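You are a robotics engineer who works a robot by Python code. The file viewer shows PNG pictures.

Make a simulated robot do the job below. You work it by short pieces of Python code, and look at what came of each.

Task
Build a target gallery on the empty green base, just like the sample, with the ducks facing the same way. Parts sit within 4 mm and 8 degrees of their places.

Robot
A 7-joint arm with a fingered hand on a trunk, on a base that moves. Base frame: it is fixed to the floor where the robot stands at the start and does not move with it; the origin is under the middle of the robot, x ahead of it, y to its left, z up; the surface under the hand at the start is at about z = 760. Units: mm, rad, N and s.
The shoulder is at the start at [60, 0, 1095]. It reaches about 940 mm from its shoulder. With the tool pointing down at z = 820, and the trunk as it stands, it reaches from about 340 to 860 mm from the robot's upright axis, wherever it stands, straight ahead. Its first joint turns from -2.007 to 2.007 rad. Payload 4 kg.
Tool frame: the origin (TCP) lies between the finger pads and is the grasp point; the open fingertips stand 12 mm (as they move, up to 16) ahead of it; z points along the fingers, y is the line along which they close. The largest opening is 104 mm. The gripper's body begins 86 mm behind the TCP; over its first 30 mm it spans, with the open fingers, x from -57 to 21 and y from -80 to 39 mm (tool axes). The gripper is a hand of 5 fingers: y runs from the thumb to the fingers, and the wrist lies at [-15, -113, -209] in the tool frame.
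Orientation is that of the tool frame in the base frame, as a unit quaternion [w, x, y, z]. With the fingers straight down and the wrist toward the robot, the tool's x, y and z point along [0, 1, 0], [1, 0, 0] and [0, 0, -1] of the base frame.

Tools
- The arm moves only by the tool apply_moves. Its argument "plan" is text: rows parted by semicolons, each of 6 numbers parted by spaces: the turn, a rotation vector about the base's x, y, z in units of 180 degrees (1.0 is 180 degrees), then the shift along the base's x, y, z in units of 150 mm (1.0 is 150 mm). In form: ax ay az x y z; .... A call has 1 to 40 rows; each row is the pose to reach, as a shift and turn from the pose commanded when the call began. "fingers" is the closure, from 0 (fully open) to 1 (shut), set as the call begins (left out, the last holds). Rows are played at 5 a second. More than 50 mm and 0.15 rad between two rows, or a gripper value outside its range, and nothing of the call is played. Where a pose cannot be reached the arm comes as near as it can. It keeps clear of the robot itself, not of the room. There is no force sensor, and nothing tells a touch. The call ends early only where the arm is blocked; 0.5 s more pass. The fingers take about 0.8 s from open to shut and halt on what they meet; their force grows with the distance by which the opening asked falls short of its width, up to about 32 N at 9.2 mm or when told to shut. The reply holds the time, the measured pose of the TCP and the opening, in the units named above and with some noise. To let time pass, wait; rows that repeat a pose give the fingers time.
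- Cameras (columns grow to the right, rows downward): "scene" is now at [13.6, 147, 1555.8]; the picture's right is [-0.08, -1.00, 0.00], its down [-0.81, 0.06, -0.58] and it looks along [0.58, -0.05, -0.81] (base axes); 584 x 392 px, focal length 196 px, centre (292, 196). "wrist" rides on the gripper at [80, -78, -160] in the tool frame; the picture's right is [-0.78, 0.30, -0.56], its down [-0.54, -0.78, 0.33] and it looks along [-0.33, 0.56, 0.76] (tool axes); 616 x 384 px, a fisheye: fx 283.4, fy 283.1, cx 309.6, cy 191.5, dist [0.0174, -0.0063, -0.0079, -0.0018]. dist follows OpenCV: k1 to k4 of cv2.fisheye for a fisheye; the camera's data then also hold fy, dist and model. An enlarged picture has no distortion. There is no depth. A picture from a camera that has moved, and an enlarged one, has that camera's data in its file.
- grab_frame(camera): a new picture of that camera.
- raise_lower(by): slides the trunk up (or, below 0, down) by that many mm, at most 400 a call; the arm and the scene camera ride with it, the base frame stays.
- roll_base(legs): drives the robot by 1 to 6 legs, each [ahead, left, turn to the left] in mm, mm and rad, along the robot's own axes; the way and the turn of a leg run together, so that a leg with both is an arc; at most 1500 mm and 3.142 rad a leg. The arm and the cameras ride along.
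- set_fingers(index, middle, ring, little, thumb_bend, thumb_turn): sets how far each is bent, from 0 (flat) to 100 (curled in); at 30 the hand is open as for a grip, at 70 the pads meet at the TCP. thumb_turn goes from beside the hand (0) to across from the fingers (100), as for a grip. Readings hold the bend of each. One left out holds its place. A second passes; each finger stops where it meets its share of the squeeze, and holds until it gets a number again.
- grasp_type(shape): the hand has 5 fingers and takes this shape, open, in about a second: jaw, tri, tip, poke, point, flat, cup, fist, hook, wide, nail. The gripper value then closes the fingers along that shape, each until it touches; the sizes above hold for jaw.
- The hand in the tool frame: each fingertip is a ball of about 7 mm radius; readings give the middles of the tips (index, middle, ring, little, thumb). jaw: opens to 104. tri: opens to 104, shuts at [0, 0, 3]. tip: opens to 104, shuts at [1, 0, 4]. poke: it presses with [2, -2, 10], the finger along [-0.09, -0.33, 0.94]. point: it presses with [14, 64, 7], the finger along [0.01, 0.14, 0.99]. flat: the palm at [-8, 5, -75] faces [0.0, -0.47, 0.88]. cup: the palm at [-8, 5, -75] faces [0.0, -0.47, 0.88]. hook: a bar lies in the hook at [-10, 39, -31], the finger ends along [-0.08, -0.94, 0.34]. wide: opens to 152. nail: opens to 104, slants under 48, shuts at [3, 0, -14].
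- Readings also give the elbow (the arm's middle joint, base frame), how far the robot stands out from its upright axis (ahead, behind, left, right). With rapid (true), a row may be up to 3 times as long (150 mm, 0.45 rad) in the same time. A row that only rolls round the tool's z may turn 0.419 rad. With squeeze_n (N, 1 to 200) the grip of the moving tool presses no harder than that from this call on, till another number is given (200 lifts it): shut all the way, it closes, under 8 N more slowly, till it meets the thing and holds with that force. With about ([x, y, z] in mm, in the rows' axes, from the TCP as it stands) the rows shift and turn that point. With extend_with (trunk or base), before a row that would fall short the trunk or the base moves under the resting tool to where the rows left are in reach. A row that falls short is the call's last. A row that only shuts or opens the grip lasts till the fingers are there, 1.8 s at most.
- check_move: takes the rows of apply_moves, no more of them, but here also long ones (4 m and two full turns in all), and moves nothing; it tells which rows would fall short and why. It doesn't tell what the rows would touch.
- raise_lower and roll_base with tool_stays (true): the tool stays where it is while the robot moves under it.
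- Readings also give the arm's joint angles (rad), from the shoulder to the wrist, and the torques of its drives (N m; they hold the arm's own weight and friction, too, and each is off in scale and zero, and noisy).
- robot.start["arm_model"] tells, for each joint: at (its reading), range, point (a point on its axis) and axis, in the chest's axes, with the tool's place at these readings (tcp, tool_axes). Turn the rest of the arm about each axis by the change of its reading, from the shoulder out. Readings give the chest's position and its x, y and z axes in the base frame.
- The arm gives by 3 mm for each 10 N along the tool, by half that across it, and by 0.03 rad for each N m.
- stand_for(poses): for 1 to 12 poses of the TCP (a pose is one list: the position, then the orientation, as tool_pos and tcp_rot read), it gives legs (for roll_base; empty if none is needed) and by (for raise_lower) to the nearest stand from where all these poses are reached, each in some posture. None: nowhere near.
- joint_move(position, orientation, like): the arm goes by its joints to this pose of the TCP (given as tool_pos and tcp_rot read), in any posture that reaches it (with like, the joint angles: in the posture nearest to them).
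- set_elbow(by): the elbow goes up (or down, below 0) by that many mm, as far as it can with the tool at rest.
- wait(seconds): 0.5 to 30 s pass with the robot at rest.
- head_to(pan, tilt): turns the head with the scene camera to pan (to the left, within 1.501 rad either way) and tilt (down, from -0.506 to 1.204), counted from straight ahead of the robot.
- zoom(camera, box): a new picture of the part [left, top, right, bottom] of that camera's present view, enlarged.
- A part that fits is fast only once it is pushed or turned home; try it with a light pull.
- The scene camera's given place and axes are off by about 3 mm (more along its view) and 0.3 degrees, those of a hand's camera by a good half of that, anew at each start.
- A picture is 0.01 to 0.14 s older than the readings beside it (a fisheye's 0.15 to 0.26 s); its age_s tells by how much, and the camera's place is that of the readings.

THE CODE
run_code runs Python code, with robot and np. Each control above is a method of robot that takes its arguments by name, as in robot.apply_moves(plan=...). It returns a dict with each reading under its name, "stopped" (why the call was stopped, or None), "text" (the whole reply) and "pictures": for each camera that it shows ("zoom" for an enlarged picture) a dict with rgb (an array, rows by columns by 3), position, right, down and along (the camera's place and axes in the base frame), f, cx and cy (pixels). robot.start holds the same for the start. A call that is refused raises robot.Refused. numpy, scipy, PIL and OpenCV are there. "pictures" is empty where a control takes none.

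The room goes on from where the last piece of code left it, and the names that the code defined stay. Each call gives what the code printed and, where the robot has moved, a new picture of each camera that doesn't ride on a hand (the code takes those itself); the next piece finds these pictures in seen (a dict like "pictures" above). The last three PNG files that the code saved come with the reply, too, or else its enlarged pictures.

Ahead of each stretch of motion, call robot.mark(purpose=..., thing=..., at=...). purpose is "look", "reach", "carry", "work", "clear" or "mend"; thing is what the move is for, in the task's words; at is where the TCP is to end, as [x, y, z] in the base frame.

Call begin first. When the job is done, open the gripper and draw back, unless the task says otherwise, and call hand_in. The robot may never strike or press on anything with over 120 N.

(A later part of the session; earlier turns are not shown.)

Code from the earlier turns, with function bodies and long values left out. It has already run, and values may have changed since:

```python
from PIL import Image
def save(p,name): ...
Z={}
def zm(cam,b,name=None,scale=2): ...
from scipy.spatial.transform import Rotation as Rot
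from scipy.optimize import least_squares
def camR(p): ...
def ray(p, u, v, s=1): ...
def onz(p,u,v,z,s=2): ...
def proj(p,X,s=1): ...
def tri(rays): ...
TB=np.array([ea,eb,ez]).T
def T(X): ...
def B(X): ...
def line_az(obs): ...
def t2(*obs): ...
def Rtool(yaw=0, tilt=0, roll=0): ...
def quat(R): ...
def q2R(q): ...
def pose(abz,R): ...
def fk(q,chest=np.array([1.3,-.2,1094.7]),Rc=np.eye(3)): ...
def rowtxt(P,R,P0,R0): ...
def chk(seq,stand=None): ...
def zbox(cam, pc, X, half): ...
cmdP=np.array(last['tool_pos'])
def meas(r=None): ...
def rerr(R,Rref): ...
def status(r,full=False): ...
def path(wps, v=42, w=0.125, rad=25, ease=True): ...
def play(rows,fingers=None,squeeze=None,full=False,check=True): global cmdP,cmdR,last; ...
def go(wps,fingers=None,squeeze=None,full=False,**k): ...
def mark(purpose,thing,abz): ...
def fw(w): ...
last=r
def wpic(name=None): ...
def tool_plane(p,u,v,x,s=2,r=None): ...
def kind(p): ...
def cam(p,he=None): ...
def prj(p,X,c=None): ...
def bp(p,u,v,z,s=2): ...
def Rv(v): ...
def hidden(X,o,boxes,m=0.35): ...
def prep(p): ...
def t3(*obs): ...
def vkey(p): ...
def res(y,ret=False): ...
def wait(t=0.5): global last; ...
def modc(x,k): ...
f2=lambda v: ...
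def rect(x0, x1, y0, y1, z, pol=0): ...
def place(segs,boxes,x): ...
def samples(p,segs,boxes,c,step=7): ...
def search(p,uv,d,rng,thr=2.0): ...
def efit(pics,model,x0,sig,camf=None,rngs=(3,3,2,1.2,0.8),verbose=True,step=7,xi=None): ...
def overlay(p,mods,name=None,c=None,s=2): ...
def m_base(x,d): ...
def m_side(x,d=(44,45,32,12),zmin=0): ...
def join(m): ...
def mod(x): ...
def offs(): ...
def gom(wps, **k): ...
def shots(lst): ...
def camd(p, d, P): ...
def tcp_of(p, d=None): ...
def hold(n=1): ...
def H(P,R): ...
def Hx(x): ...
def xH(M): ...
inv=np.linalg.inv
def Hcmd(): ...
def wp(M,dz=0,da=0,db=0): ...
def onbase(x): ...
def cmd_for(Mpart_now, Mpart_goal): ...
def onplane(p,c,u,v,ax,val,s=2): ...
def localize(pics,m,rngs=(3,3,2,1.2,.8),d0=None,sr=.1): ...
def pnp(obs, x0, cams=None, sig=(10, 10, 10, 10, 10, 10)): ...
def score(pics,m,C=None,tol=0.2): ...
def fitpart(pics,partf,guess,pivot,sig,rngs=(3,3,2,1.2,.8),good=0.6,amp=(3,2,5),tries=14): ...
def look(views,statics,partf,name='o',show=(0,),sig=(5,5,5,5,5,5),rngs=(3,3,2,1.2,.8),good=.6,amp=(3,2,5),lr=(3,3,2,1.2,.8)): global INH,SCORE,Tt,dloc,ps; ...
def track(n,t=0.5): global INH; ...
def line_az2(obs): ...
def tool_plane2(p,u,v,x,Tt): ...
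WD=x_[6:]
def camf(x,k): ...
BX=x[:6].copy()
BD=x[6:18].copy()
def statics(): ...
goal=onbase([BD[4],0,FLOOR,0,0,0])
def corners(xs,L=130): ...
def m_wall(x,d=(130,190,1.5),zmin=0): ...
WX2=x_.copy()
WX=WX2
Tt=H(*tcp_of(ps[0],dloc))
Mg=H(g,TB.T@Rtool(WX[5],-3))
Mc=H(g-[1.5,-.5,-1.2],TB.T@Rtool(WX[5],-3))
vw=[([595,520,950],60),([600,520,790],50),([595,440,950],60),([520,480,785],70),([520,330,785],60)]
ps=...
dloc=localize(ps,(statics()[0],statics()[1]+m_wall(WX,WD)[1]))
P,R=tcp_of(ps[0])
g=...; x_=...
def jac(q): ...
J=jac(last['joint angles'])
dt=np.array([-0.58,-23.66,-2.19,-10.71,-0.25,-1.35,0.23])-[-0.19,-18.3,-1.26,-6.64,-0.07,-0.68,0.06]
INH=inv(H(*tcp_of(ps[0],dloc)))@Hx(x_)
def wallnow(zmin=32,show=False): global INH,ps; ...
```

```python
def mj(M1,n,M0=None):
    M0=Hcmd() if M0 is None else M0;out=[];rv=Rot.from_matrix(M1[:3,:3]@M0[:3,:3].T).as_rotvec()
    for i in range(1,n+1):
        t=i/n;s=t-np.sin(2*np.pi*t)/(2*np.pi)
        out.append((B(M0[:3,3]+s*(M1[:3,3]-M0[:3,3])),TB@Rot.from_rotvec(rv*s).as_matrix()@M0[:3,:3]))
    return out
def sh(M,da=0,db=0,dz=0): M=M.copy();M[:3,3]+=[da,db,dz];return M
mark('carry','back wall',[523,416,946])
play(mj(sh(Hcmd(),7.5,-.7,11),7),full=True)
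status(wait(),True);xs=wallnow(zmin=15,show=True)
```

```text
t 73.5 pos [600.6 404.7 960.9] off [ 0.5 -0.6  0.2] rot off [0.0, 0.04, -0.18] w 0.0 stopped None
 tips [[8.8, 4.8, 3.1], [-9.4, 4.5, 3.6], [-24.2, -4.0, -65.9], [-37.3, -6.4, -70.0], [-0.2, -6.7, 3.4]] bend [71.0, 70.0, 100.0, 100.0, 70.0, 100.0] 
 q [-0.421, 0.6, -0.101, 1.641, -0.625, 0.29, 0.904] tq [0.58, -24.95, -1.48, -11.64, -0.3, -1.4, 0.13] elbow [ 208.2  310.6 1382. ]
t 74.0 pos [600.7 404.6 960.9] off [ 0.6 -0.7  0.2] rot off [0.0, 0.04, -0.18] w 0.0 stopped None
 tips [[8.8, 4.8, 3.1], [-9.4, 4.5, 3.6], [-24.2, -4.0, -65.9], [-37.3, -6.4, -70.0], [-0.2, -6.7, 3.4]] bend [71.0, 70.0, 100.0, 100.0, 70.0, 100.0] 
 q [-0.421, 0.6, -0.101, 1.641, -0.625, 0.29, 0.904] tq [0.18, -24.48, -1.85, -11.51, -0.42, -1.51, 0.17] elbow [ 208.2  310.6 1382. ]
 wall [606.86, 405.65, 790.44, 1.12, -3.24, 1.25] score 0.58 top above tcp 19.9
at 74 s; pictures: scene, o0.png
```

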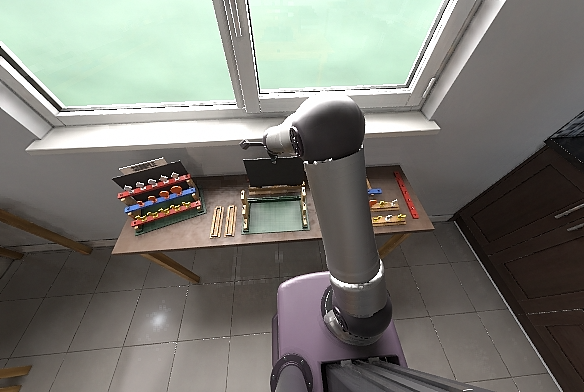

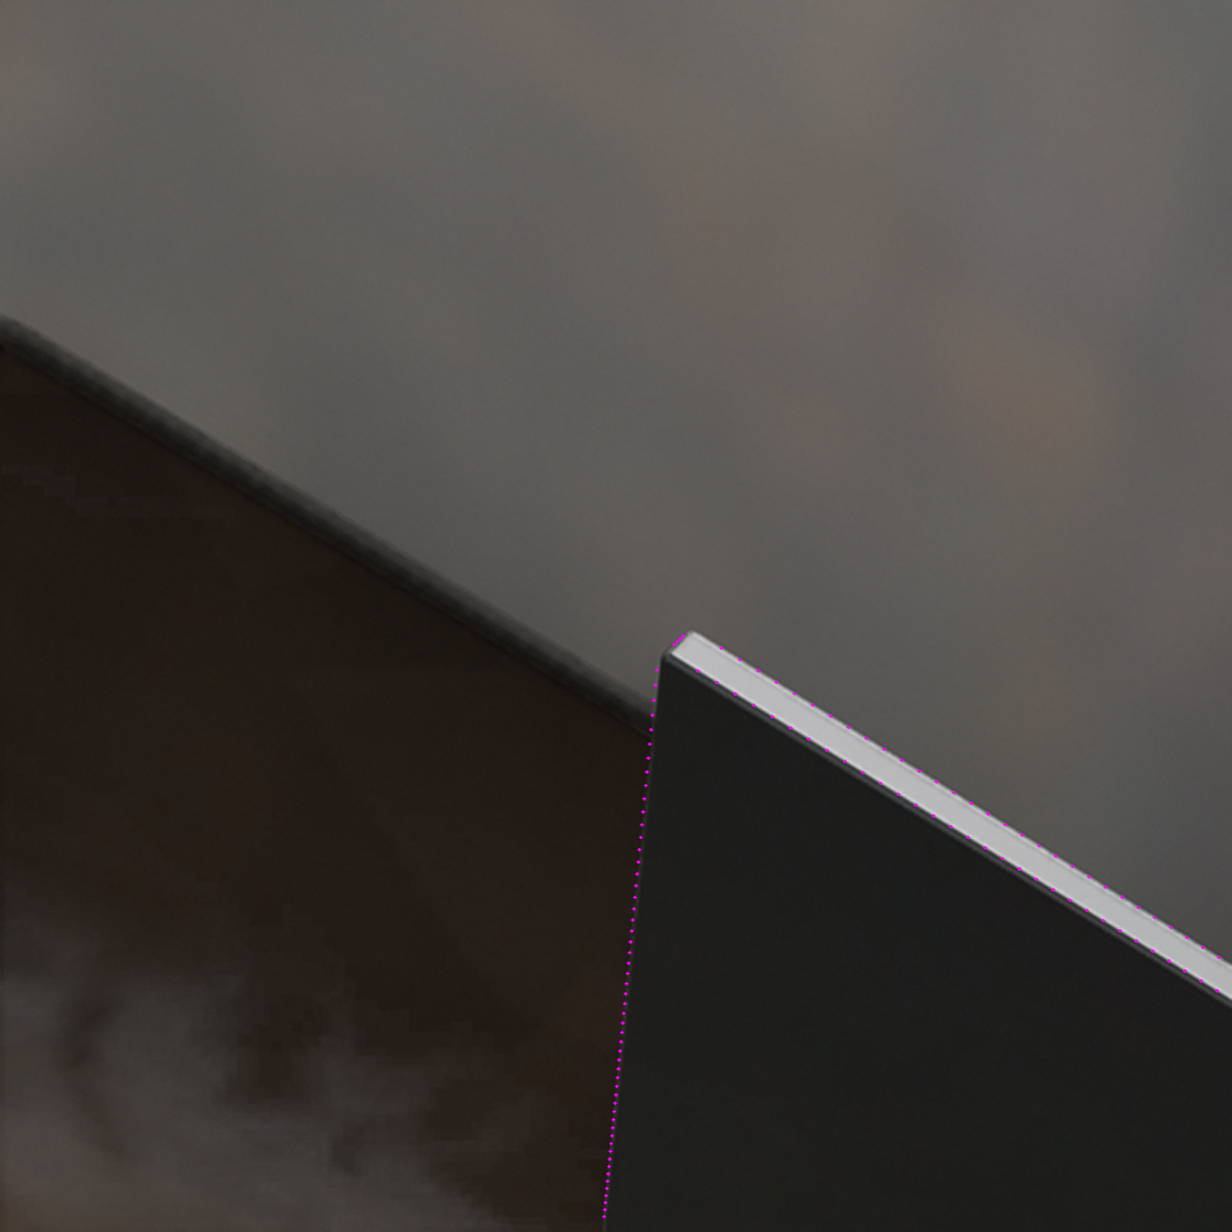

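```python
P,R=tcp_of(ps[0]);INH=inv(H(P,R))@Hx(np.array([600.7,405,783,0,0,.5]))
xs=wallnow(zmin=15,show=True);overlay(ps[1],[m_wall(xs,WD,15)],'o1');overlay(ps[3],[m_wall(xs,WD,15)],'o2');
```

```text
wall [600.44, 403.1, 784.13, -0.58, -0.21, 0.27] score 0.73 top above tcp 13.9
at 74 s; pictures: o0.png, o1.png, o2.png
```

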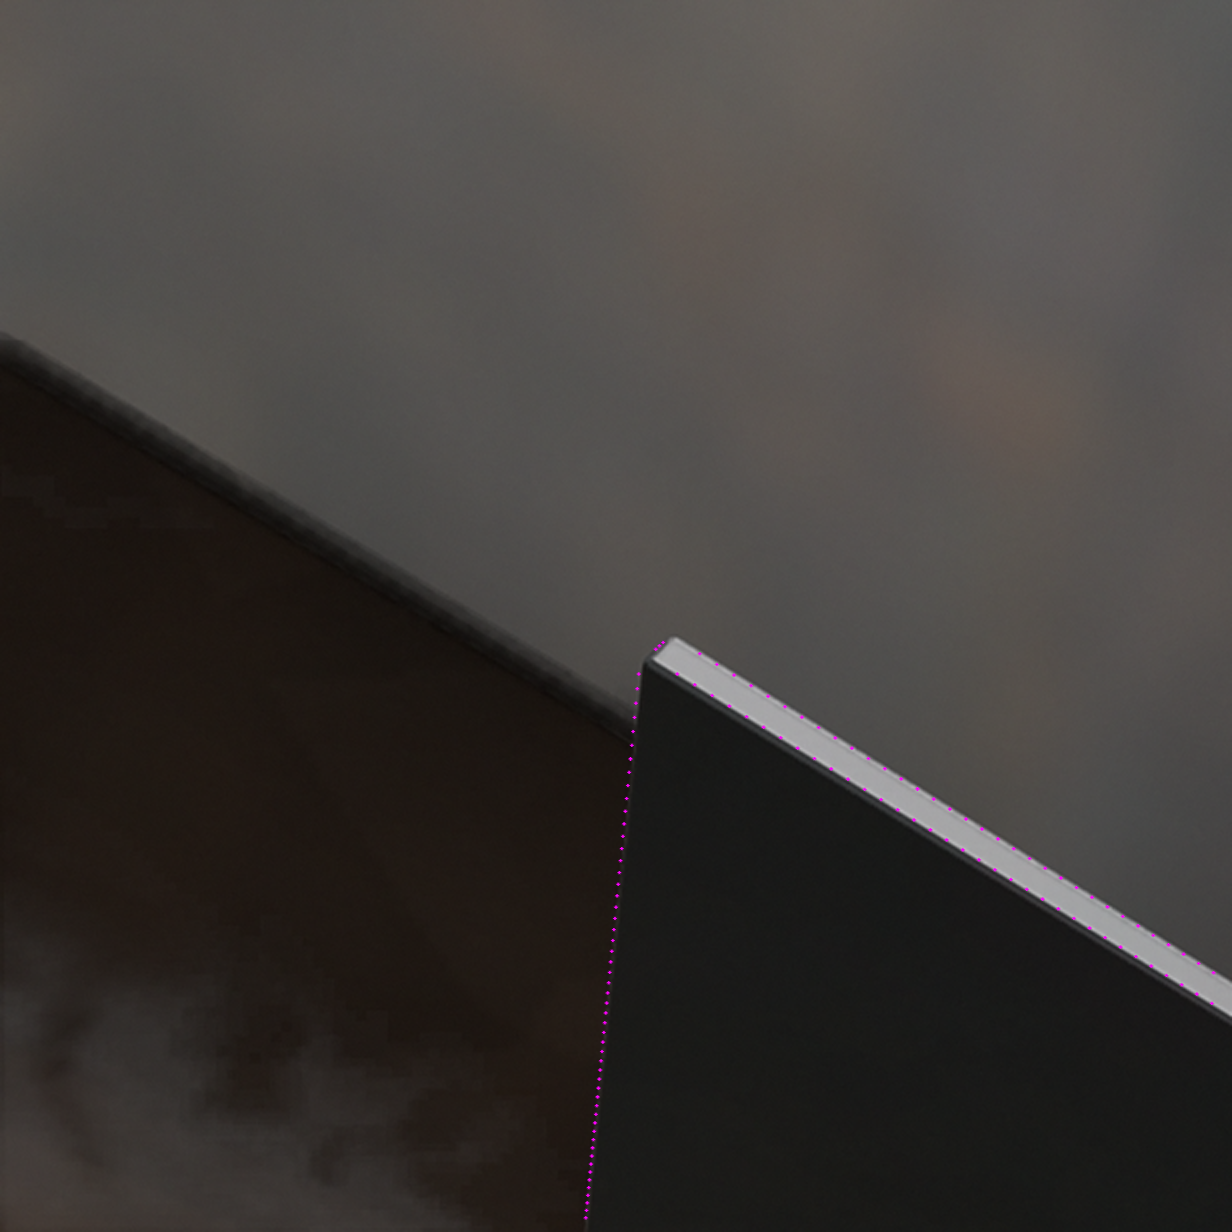

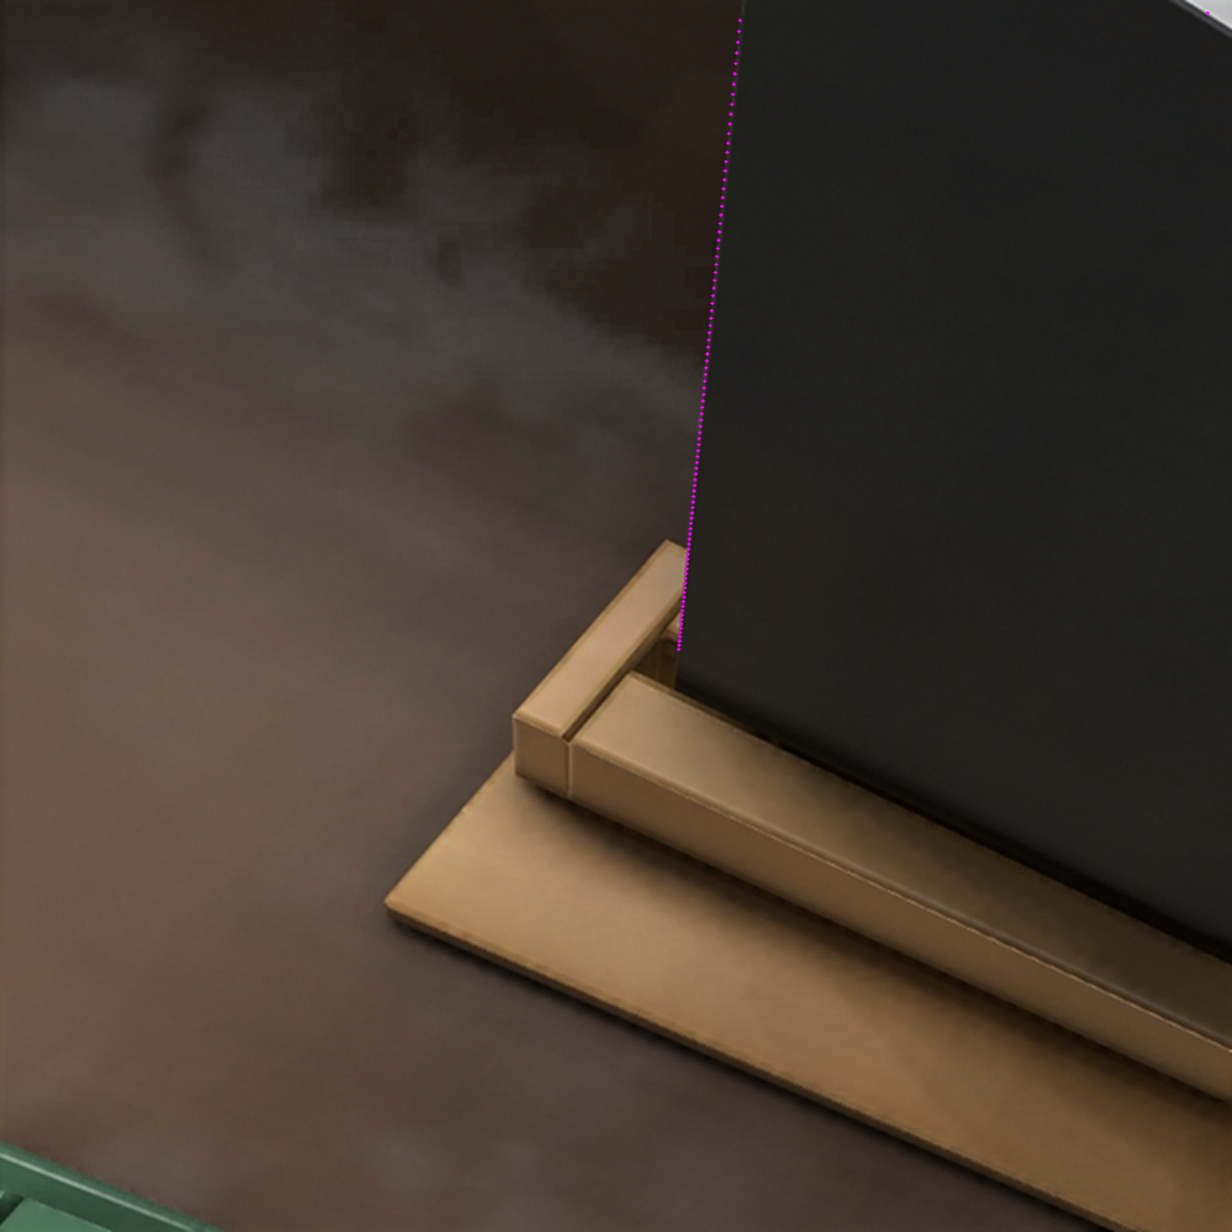

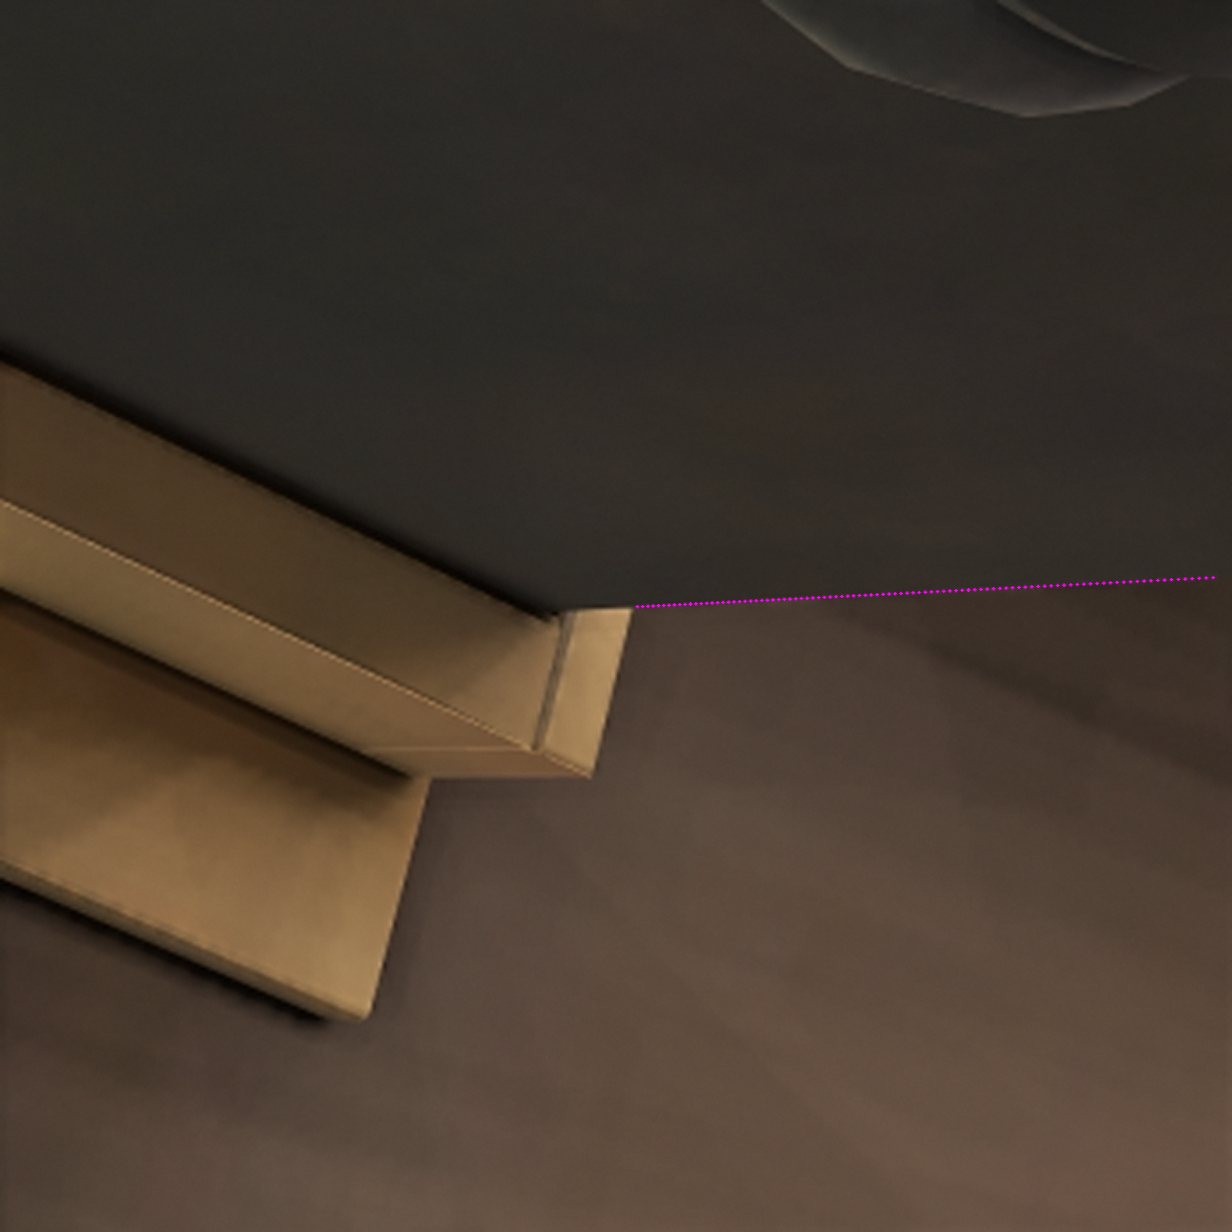

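```python
M1=sh(Hcmd(),0,0,17)
M2=H(M1[:3,3]+[-76.8,12.3,-5],Rv([0,0,-.35])@M1[:3,:3])
r1=mj(M1,7);r2=mj(M2,14,M1)
play(r1[:-1]+r2,full=True)
status(wait(),True)
P,R=meas();INH=inv(H(P,TB.T@R))@Hx(np.r_[P[0],P[1],P[2]+14-WD[1],0,0,0])
vw=[([523,540,985],50),([523,520,795],45),([523,310,795],40),([523,420,795],70),([523,460,985],50),([400,520,780],70)]
xs=look(vw,statics(),lambda x:m_wall(x,WD),show=(1,2),good=.6,amp=(1,1.5,2))
print('err',f2(xs-xH(goal)),corners(xs),'top above tcp',(Hx(xs)@[0,0,WD[1],1])[2]-Tt[2,3])
```

```text
t 78.4 pos [523.2 416.2 974.3] off [-0.1 -1.4  1.6] rot off [0.0, 0.04, 0.08] w 0.0 stopped None
 tips [[8.8, 4.8, 3.1], [-9.4, 4.5, 3.6], [-24.2, -4.0, -65.9], [-37.3, -6.4, -70.0], [-0.2, -6.7, 3.4]] bend [71.0, 70.0, 100.0, 100.0, 70.0, 100.0] 
 q [-0.66, 0.445, -0.271, 1.874, -0.721, 0.258, 1.101] tq [-0.12, -20.79, -2.86, -10.62, -0.48, -1.2, 0.17] elbow [ 145.1  316.6 1410.3]
t 78.9 pos [523.2 416.2 974.4] off [-0.1 -1.4  1.7] rot off [0.0, 0.04, 0.08] w 0.0 stopped None
 tips [[8.8, 4.8, 3.1], [-9.4, 4.5, 3.6], [-24.2, -4.0, -65.9], [-37.3, -6.4, -70.0], [-0.2, -6.7, 3.4]] bend [71.0, 70.0, 100.0, 100.0, 70.0, 100.0] 
 q [-0.658, 0.445, -0.269, 1.874, -0.721, 0.258, 1.101] tq [0.41, -20.54, -2.35, -11.03, -0.34, -1.12, 0.09] elbow [ 145.1  316.6 1410.3]
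 part score 0.70 try 0
 in-hand change [-1.59, -2.26, -5.55, -1.2, 1.35, -0.42] sd [0.06, 0.06, 0.23, 0.04, 0.03, 0.02]
 fit n,med mm: [(198, 0.05), (174, 0.06), (128, 0.05), (176, 0.25)]
 loc corr [-1.2, 1.09, -0.79, -0.16, -0.15, -0.07] true tcp [521.7 418.  971.8] true-cmd [-1.6  0.4 -0.9] rot [-0.22, -0.19, 0.07]
 part [520.84, 415.07, 789.54, -1.42, 1.12, -0.43]
err [-2.39, -1.3, 20.88, -1.42, 1.12, -0.38] [[-3.22, -131.26, 24.11], [-1.56, 128.66, 17.65]] top above tcp 8.357956839287453
at 79 s; pictures: scene, o1.png, o2.png
```

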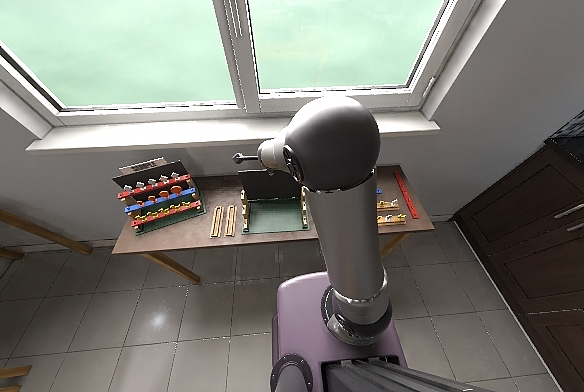

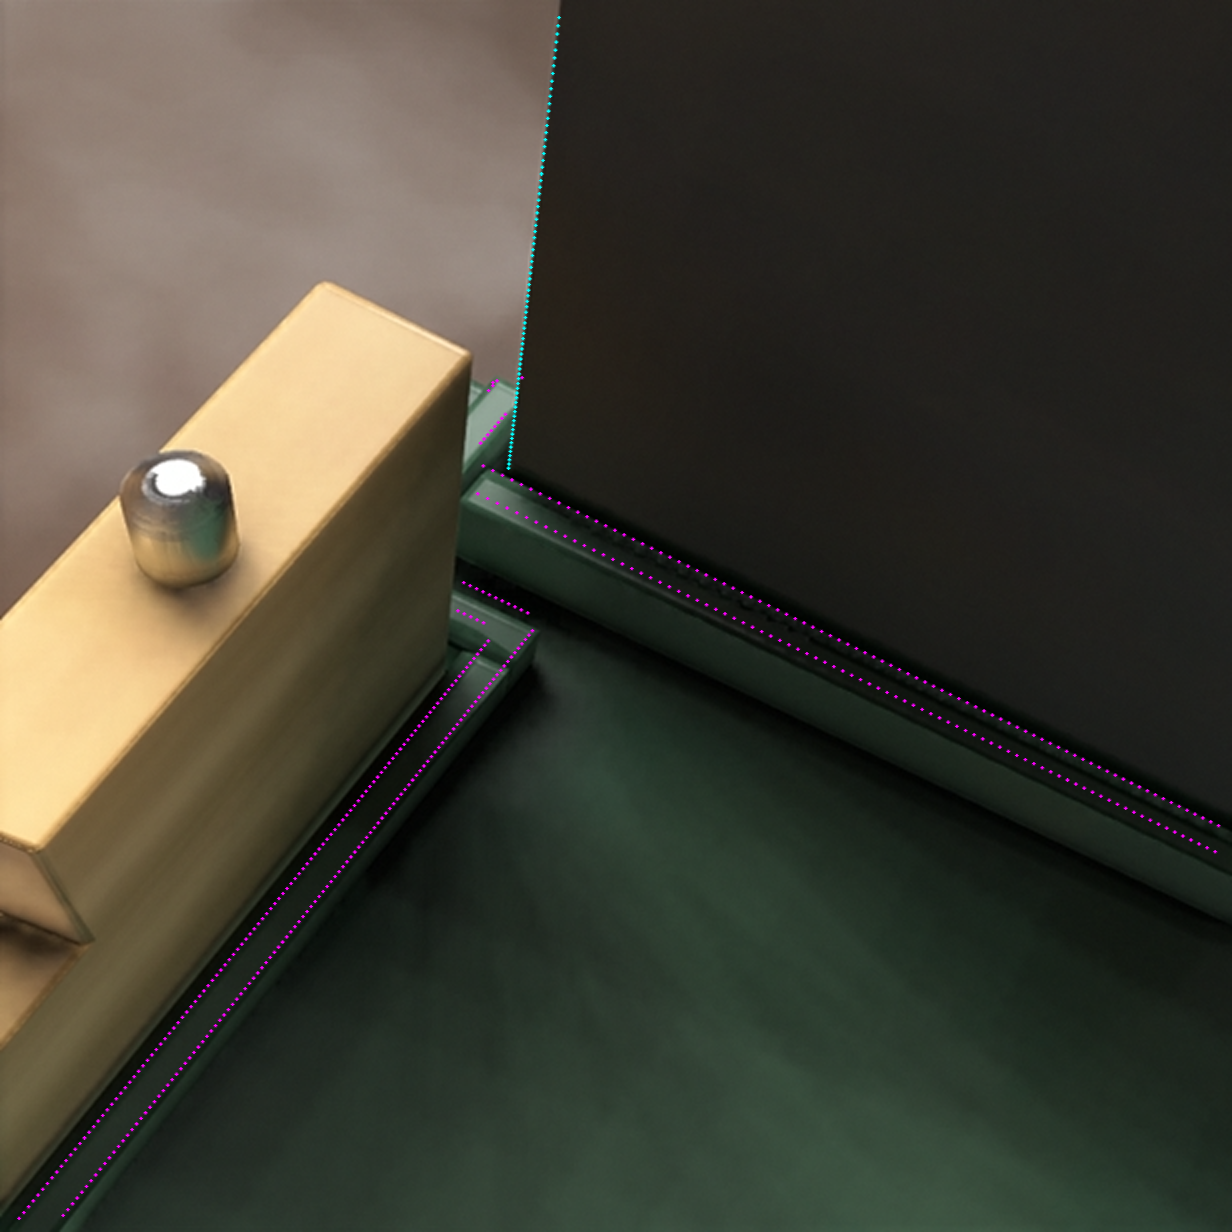

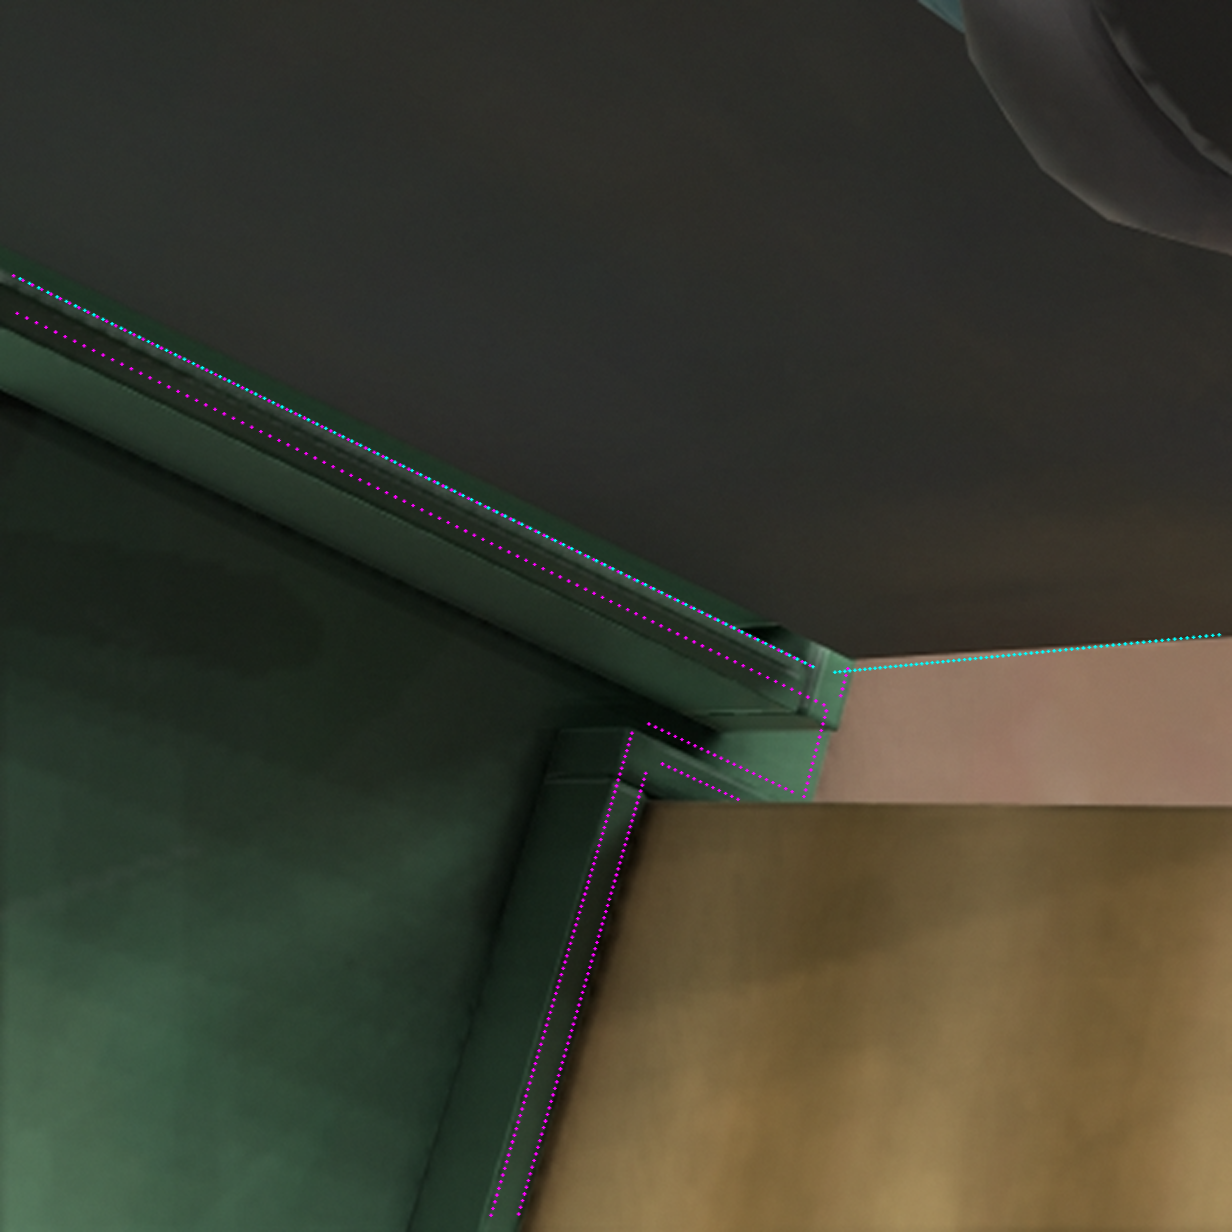

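```python
def bright(p,g=0.55):
    a=p['rgb'].astype(float)/255;a=(a/np.percentile(a,99.5)).clip(0,1)**g;q=dict(p);q['rgb']=(a*255).astype(np.uint8);q.pop('g',None);return q
def show(p,name,s=2): Image.fromarray(p['rgb']).resize((p['rgb'].shape[1]*s,p['rgb'].shape[0]*s),Image.LANCZOS).save(name+'.png');Z[name]=p
cl=shots([([523,540,792],16),([523,290,792],14),([523,420,792],14)])
for k in range(3): show(bright(cl[k]),'k%d'%k)
```

```text
at 79 s; pictures: k0.png, k1.png, k2.png
```

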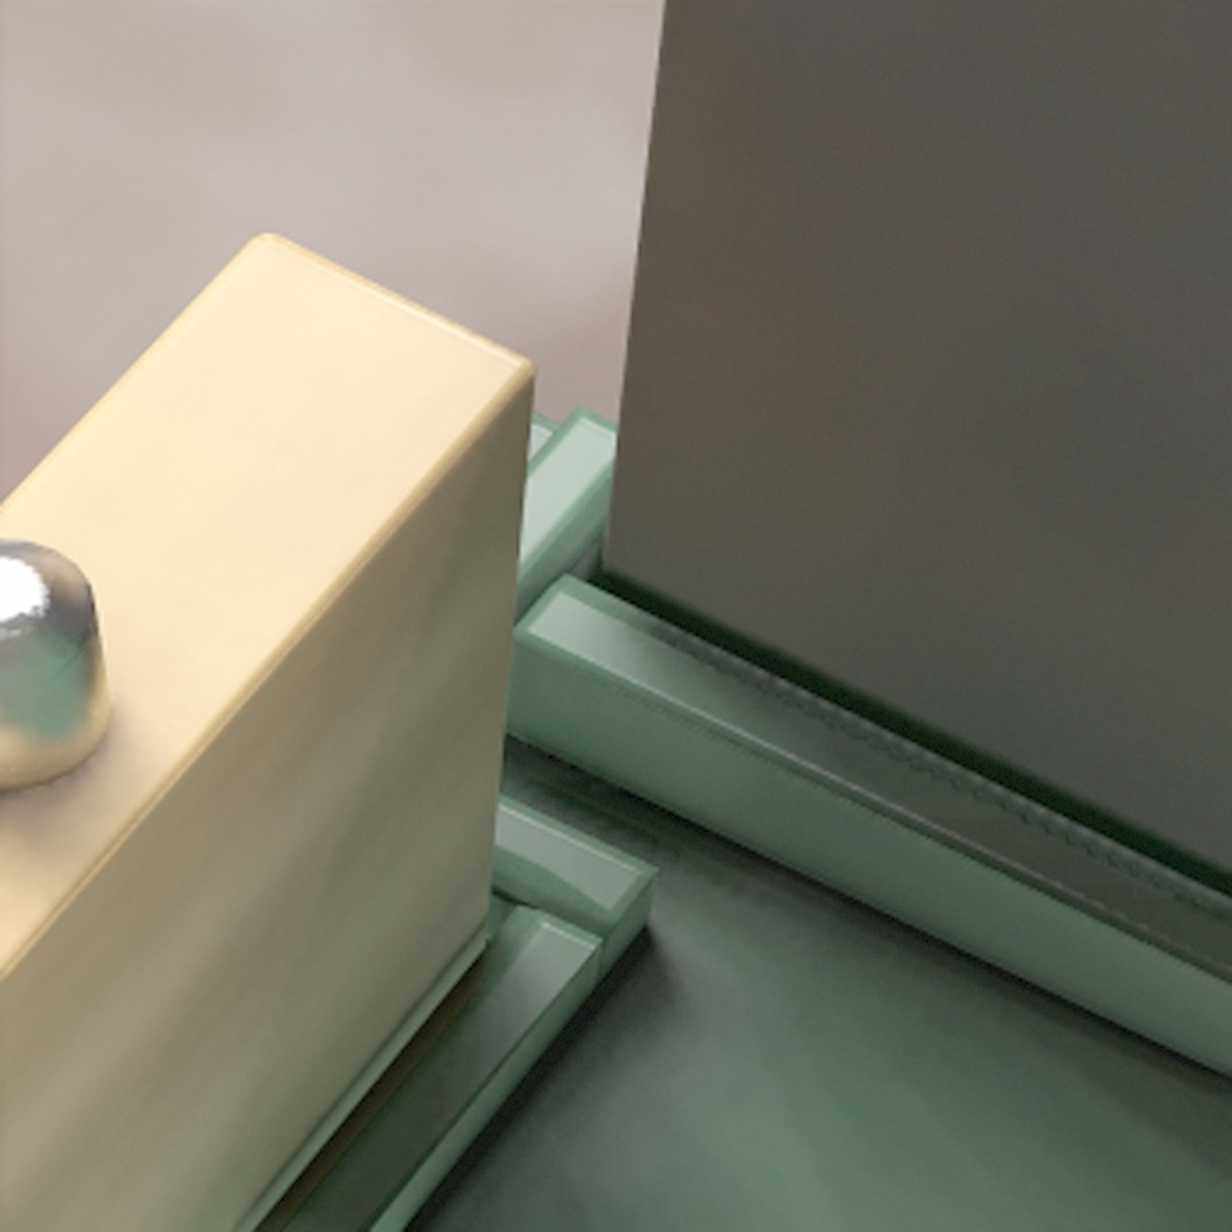

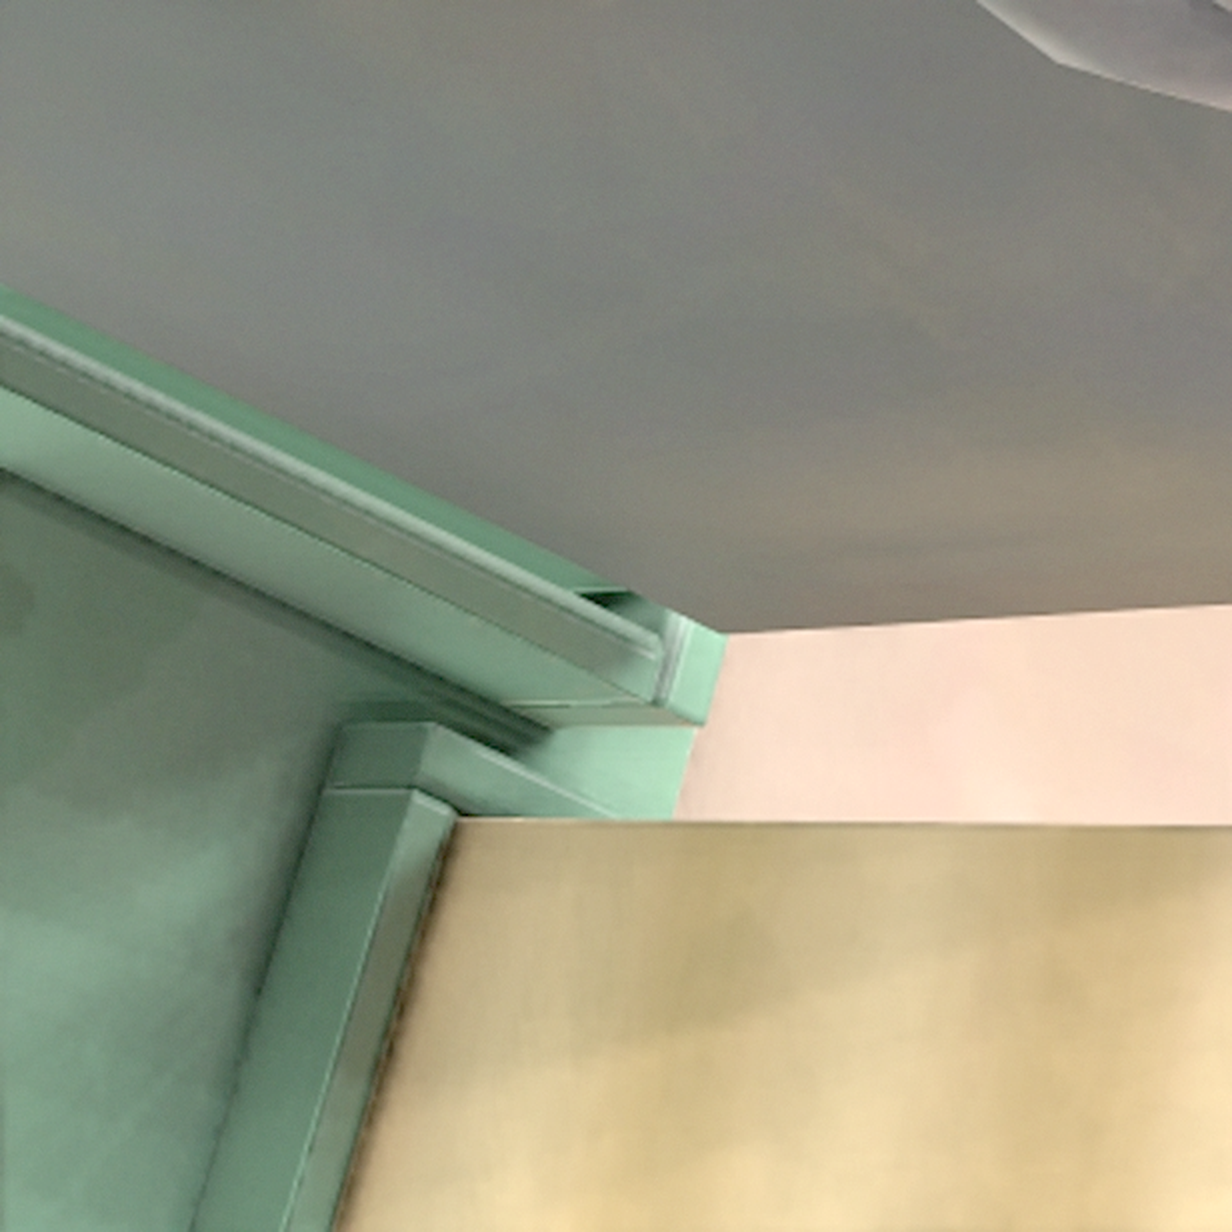

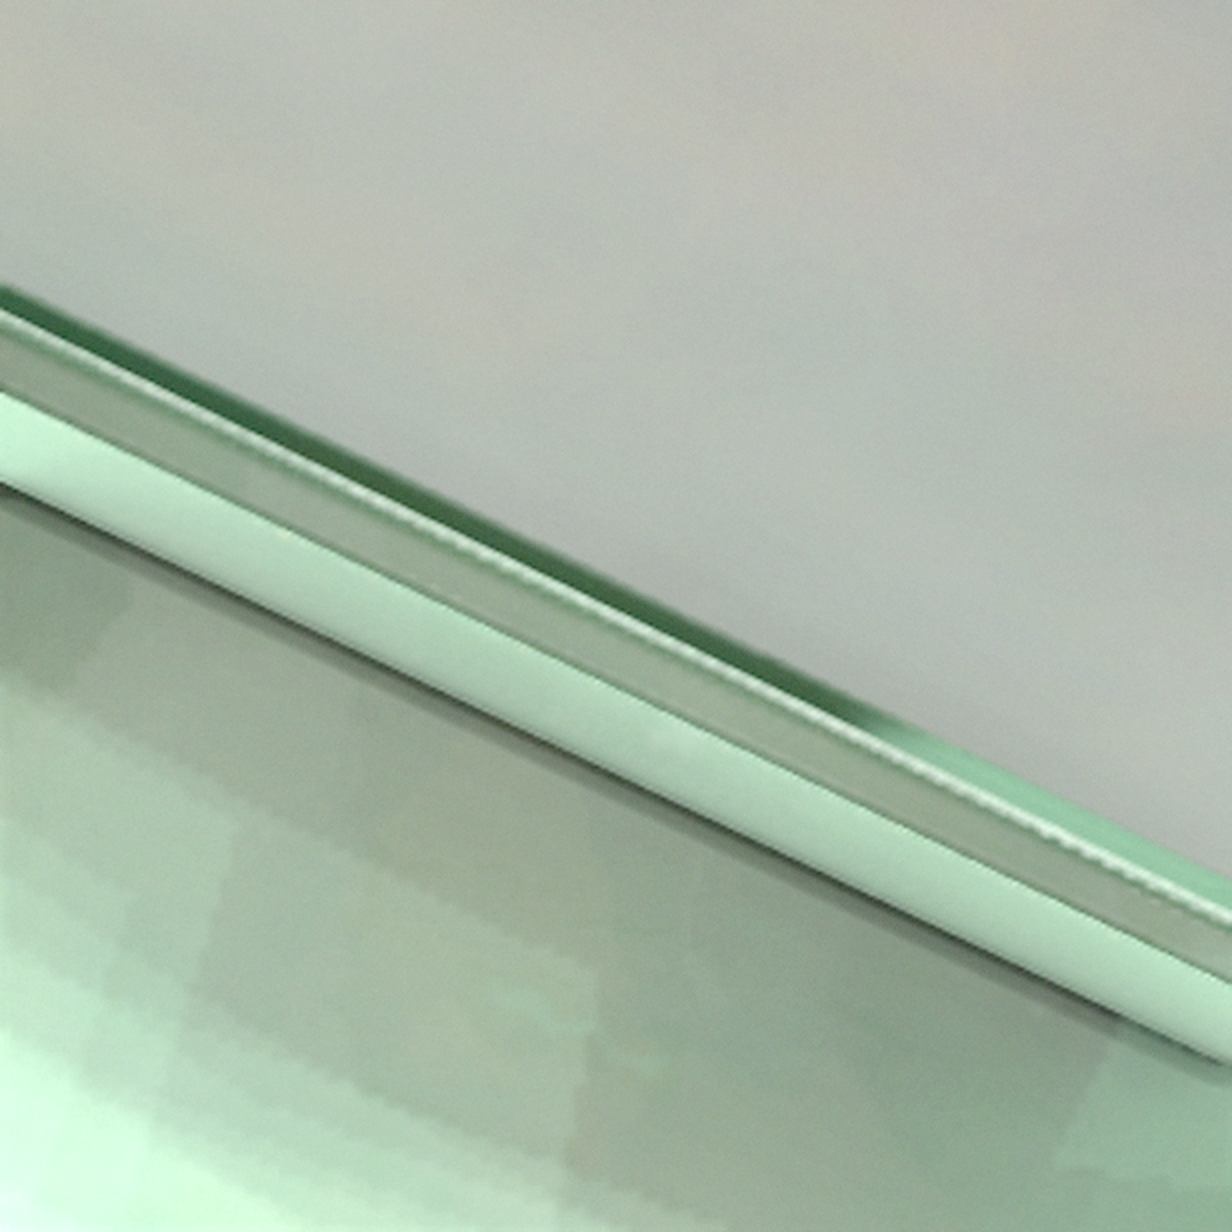

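```python
sb,sl,sw,shh,ba,bl,bw,bh,*_=BD
Bw=lambda X:(Hx(BX)@np.r_[X,1])[:3]
def locpts(obs,sig=(1,1,1,.12,.12,.12)):
    P,R=tcp_of(obs[0][0])
    def res(d):
        o=[]
        for p,u,v,X in obs:
            c=camd(p,d,P);o+=list((prj(p,X,c)[0]-[u/2,v/2])*np.linalg.norm(X-c[1])/p['f']/0.25)
        return np.r_[o,d/np.array(sig)]
    s=least_squares(res,np.zeros(6));print(' loc',f2(s.x),'res mm',f2(s.fun[:-6]*.25));return s.x
dloc=locpts([(cl[0],582,405,Bw([ba+bw+.3,bl+.4,bh-.2])),(cl[0],658,871,Bw([sl+.4,sb-sw-.4,shh-.2])),(cl[1],705,724,Bw([ba-bw-.3,-bl-.4,bh-.2])),(cl[1],436,722,Bw([sl+.4,-sb+sw+.4,shh-.2]))])
P,R=tcp_of(cl[0]);Tt=H(*tcp_of(cl[0],dloc));print('tcp',Tt[:3,3])
pw=[ps[0],ps[4],ps[1],ps[2],cl[0],cl[1]]
g=np.r_[Tt[0,3],Tt[1,3]-1,Tt[2,3]+14-WD[1],0,0,0]
xs,sd=efit(pw,lambda x:m_wall(x,WD,12),g,[3,3,3,1.5,1.5,1],lambda x,k:camd(pw[k],dloc,P),rngs=(3,3,2,1,.8));print(f2(xs),f2(sd))
print('err',f2(xs-xH(goal)),corners(xs),'top above tcp',(Hx(xs)@[0,0,WD[1],1])[2]-Tt[2,3])
for k,y,uv in ((0,1,(603,568)),(1,-1,(727,634))):
    X=(Hx(xs)@[-WD[2],y*WD[0],0,1])[:3];c=camd(cl[k],dloc,P);print(prj(cl[k],X,c)*2,uv,X,onplane(cl[k],c,*uv,2,X[2]),onplane(cl[k],c,*uv,0,X[0]))
for k in (0,1): overlay(Z['k%d'%k],[statics(),m_wall(xs,WD)],'o%d'%k,camd(cl[k],dloc,P))
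```

```text
loc [0.5, 0.49, -0.7, 0.04, -0.03, -0.06] res mm [-0.08, 0.22, 0.1, -0.27, -0.12, 0.1, 0.06, -0.07]
tcp [523.4 417.4 971.9]
 fit n,med mm: [(95, 0.07), (143, 0.1), (41, 0.02), (30, 0.02), (54, 0.02), (41, 0.03)]
[522.68, 414.97, 795.15, -0.57, 0.09, -0.02] [0.08, 0.1, 0.59, 0.07, 0.11, 0.06]
err [-0.55, -1.4, 26.48, -0.57, 0.09, 0.03] [[-0.48, -131.4, 27.76], [-0.61, 128.59, 25.2]] top above tcp 13.952308356514322
[[603.  564.1]] (603, 568) [521.5 544.9 793.9] [521.3 544.7 793.9] [521.5 544.8 793.1]
[[724.8 633.6]] (727, 634) [521.4 285.1 796.4] [521.5 284.9 796.4] [521.4 285.  796.6]
at 79 s; pictures: o0.png, o1.png
```

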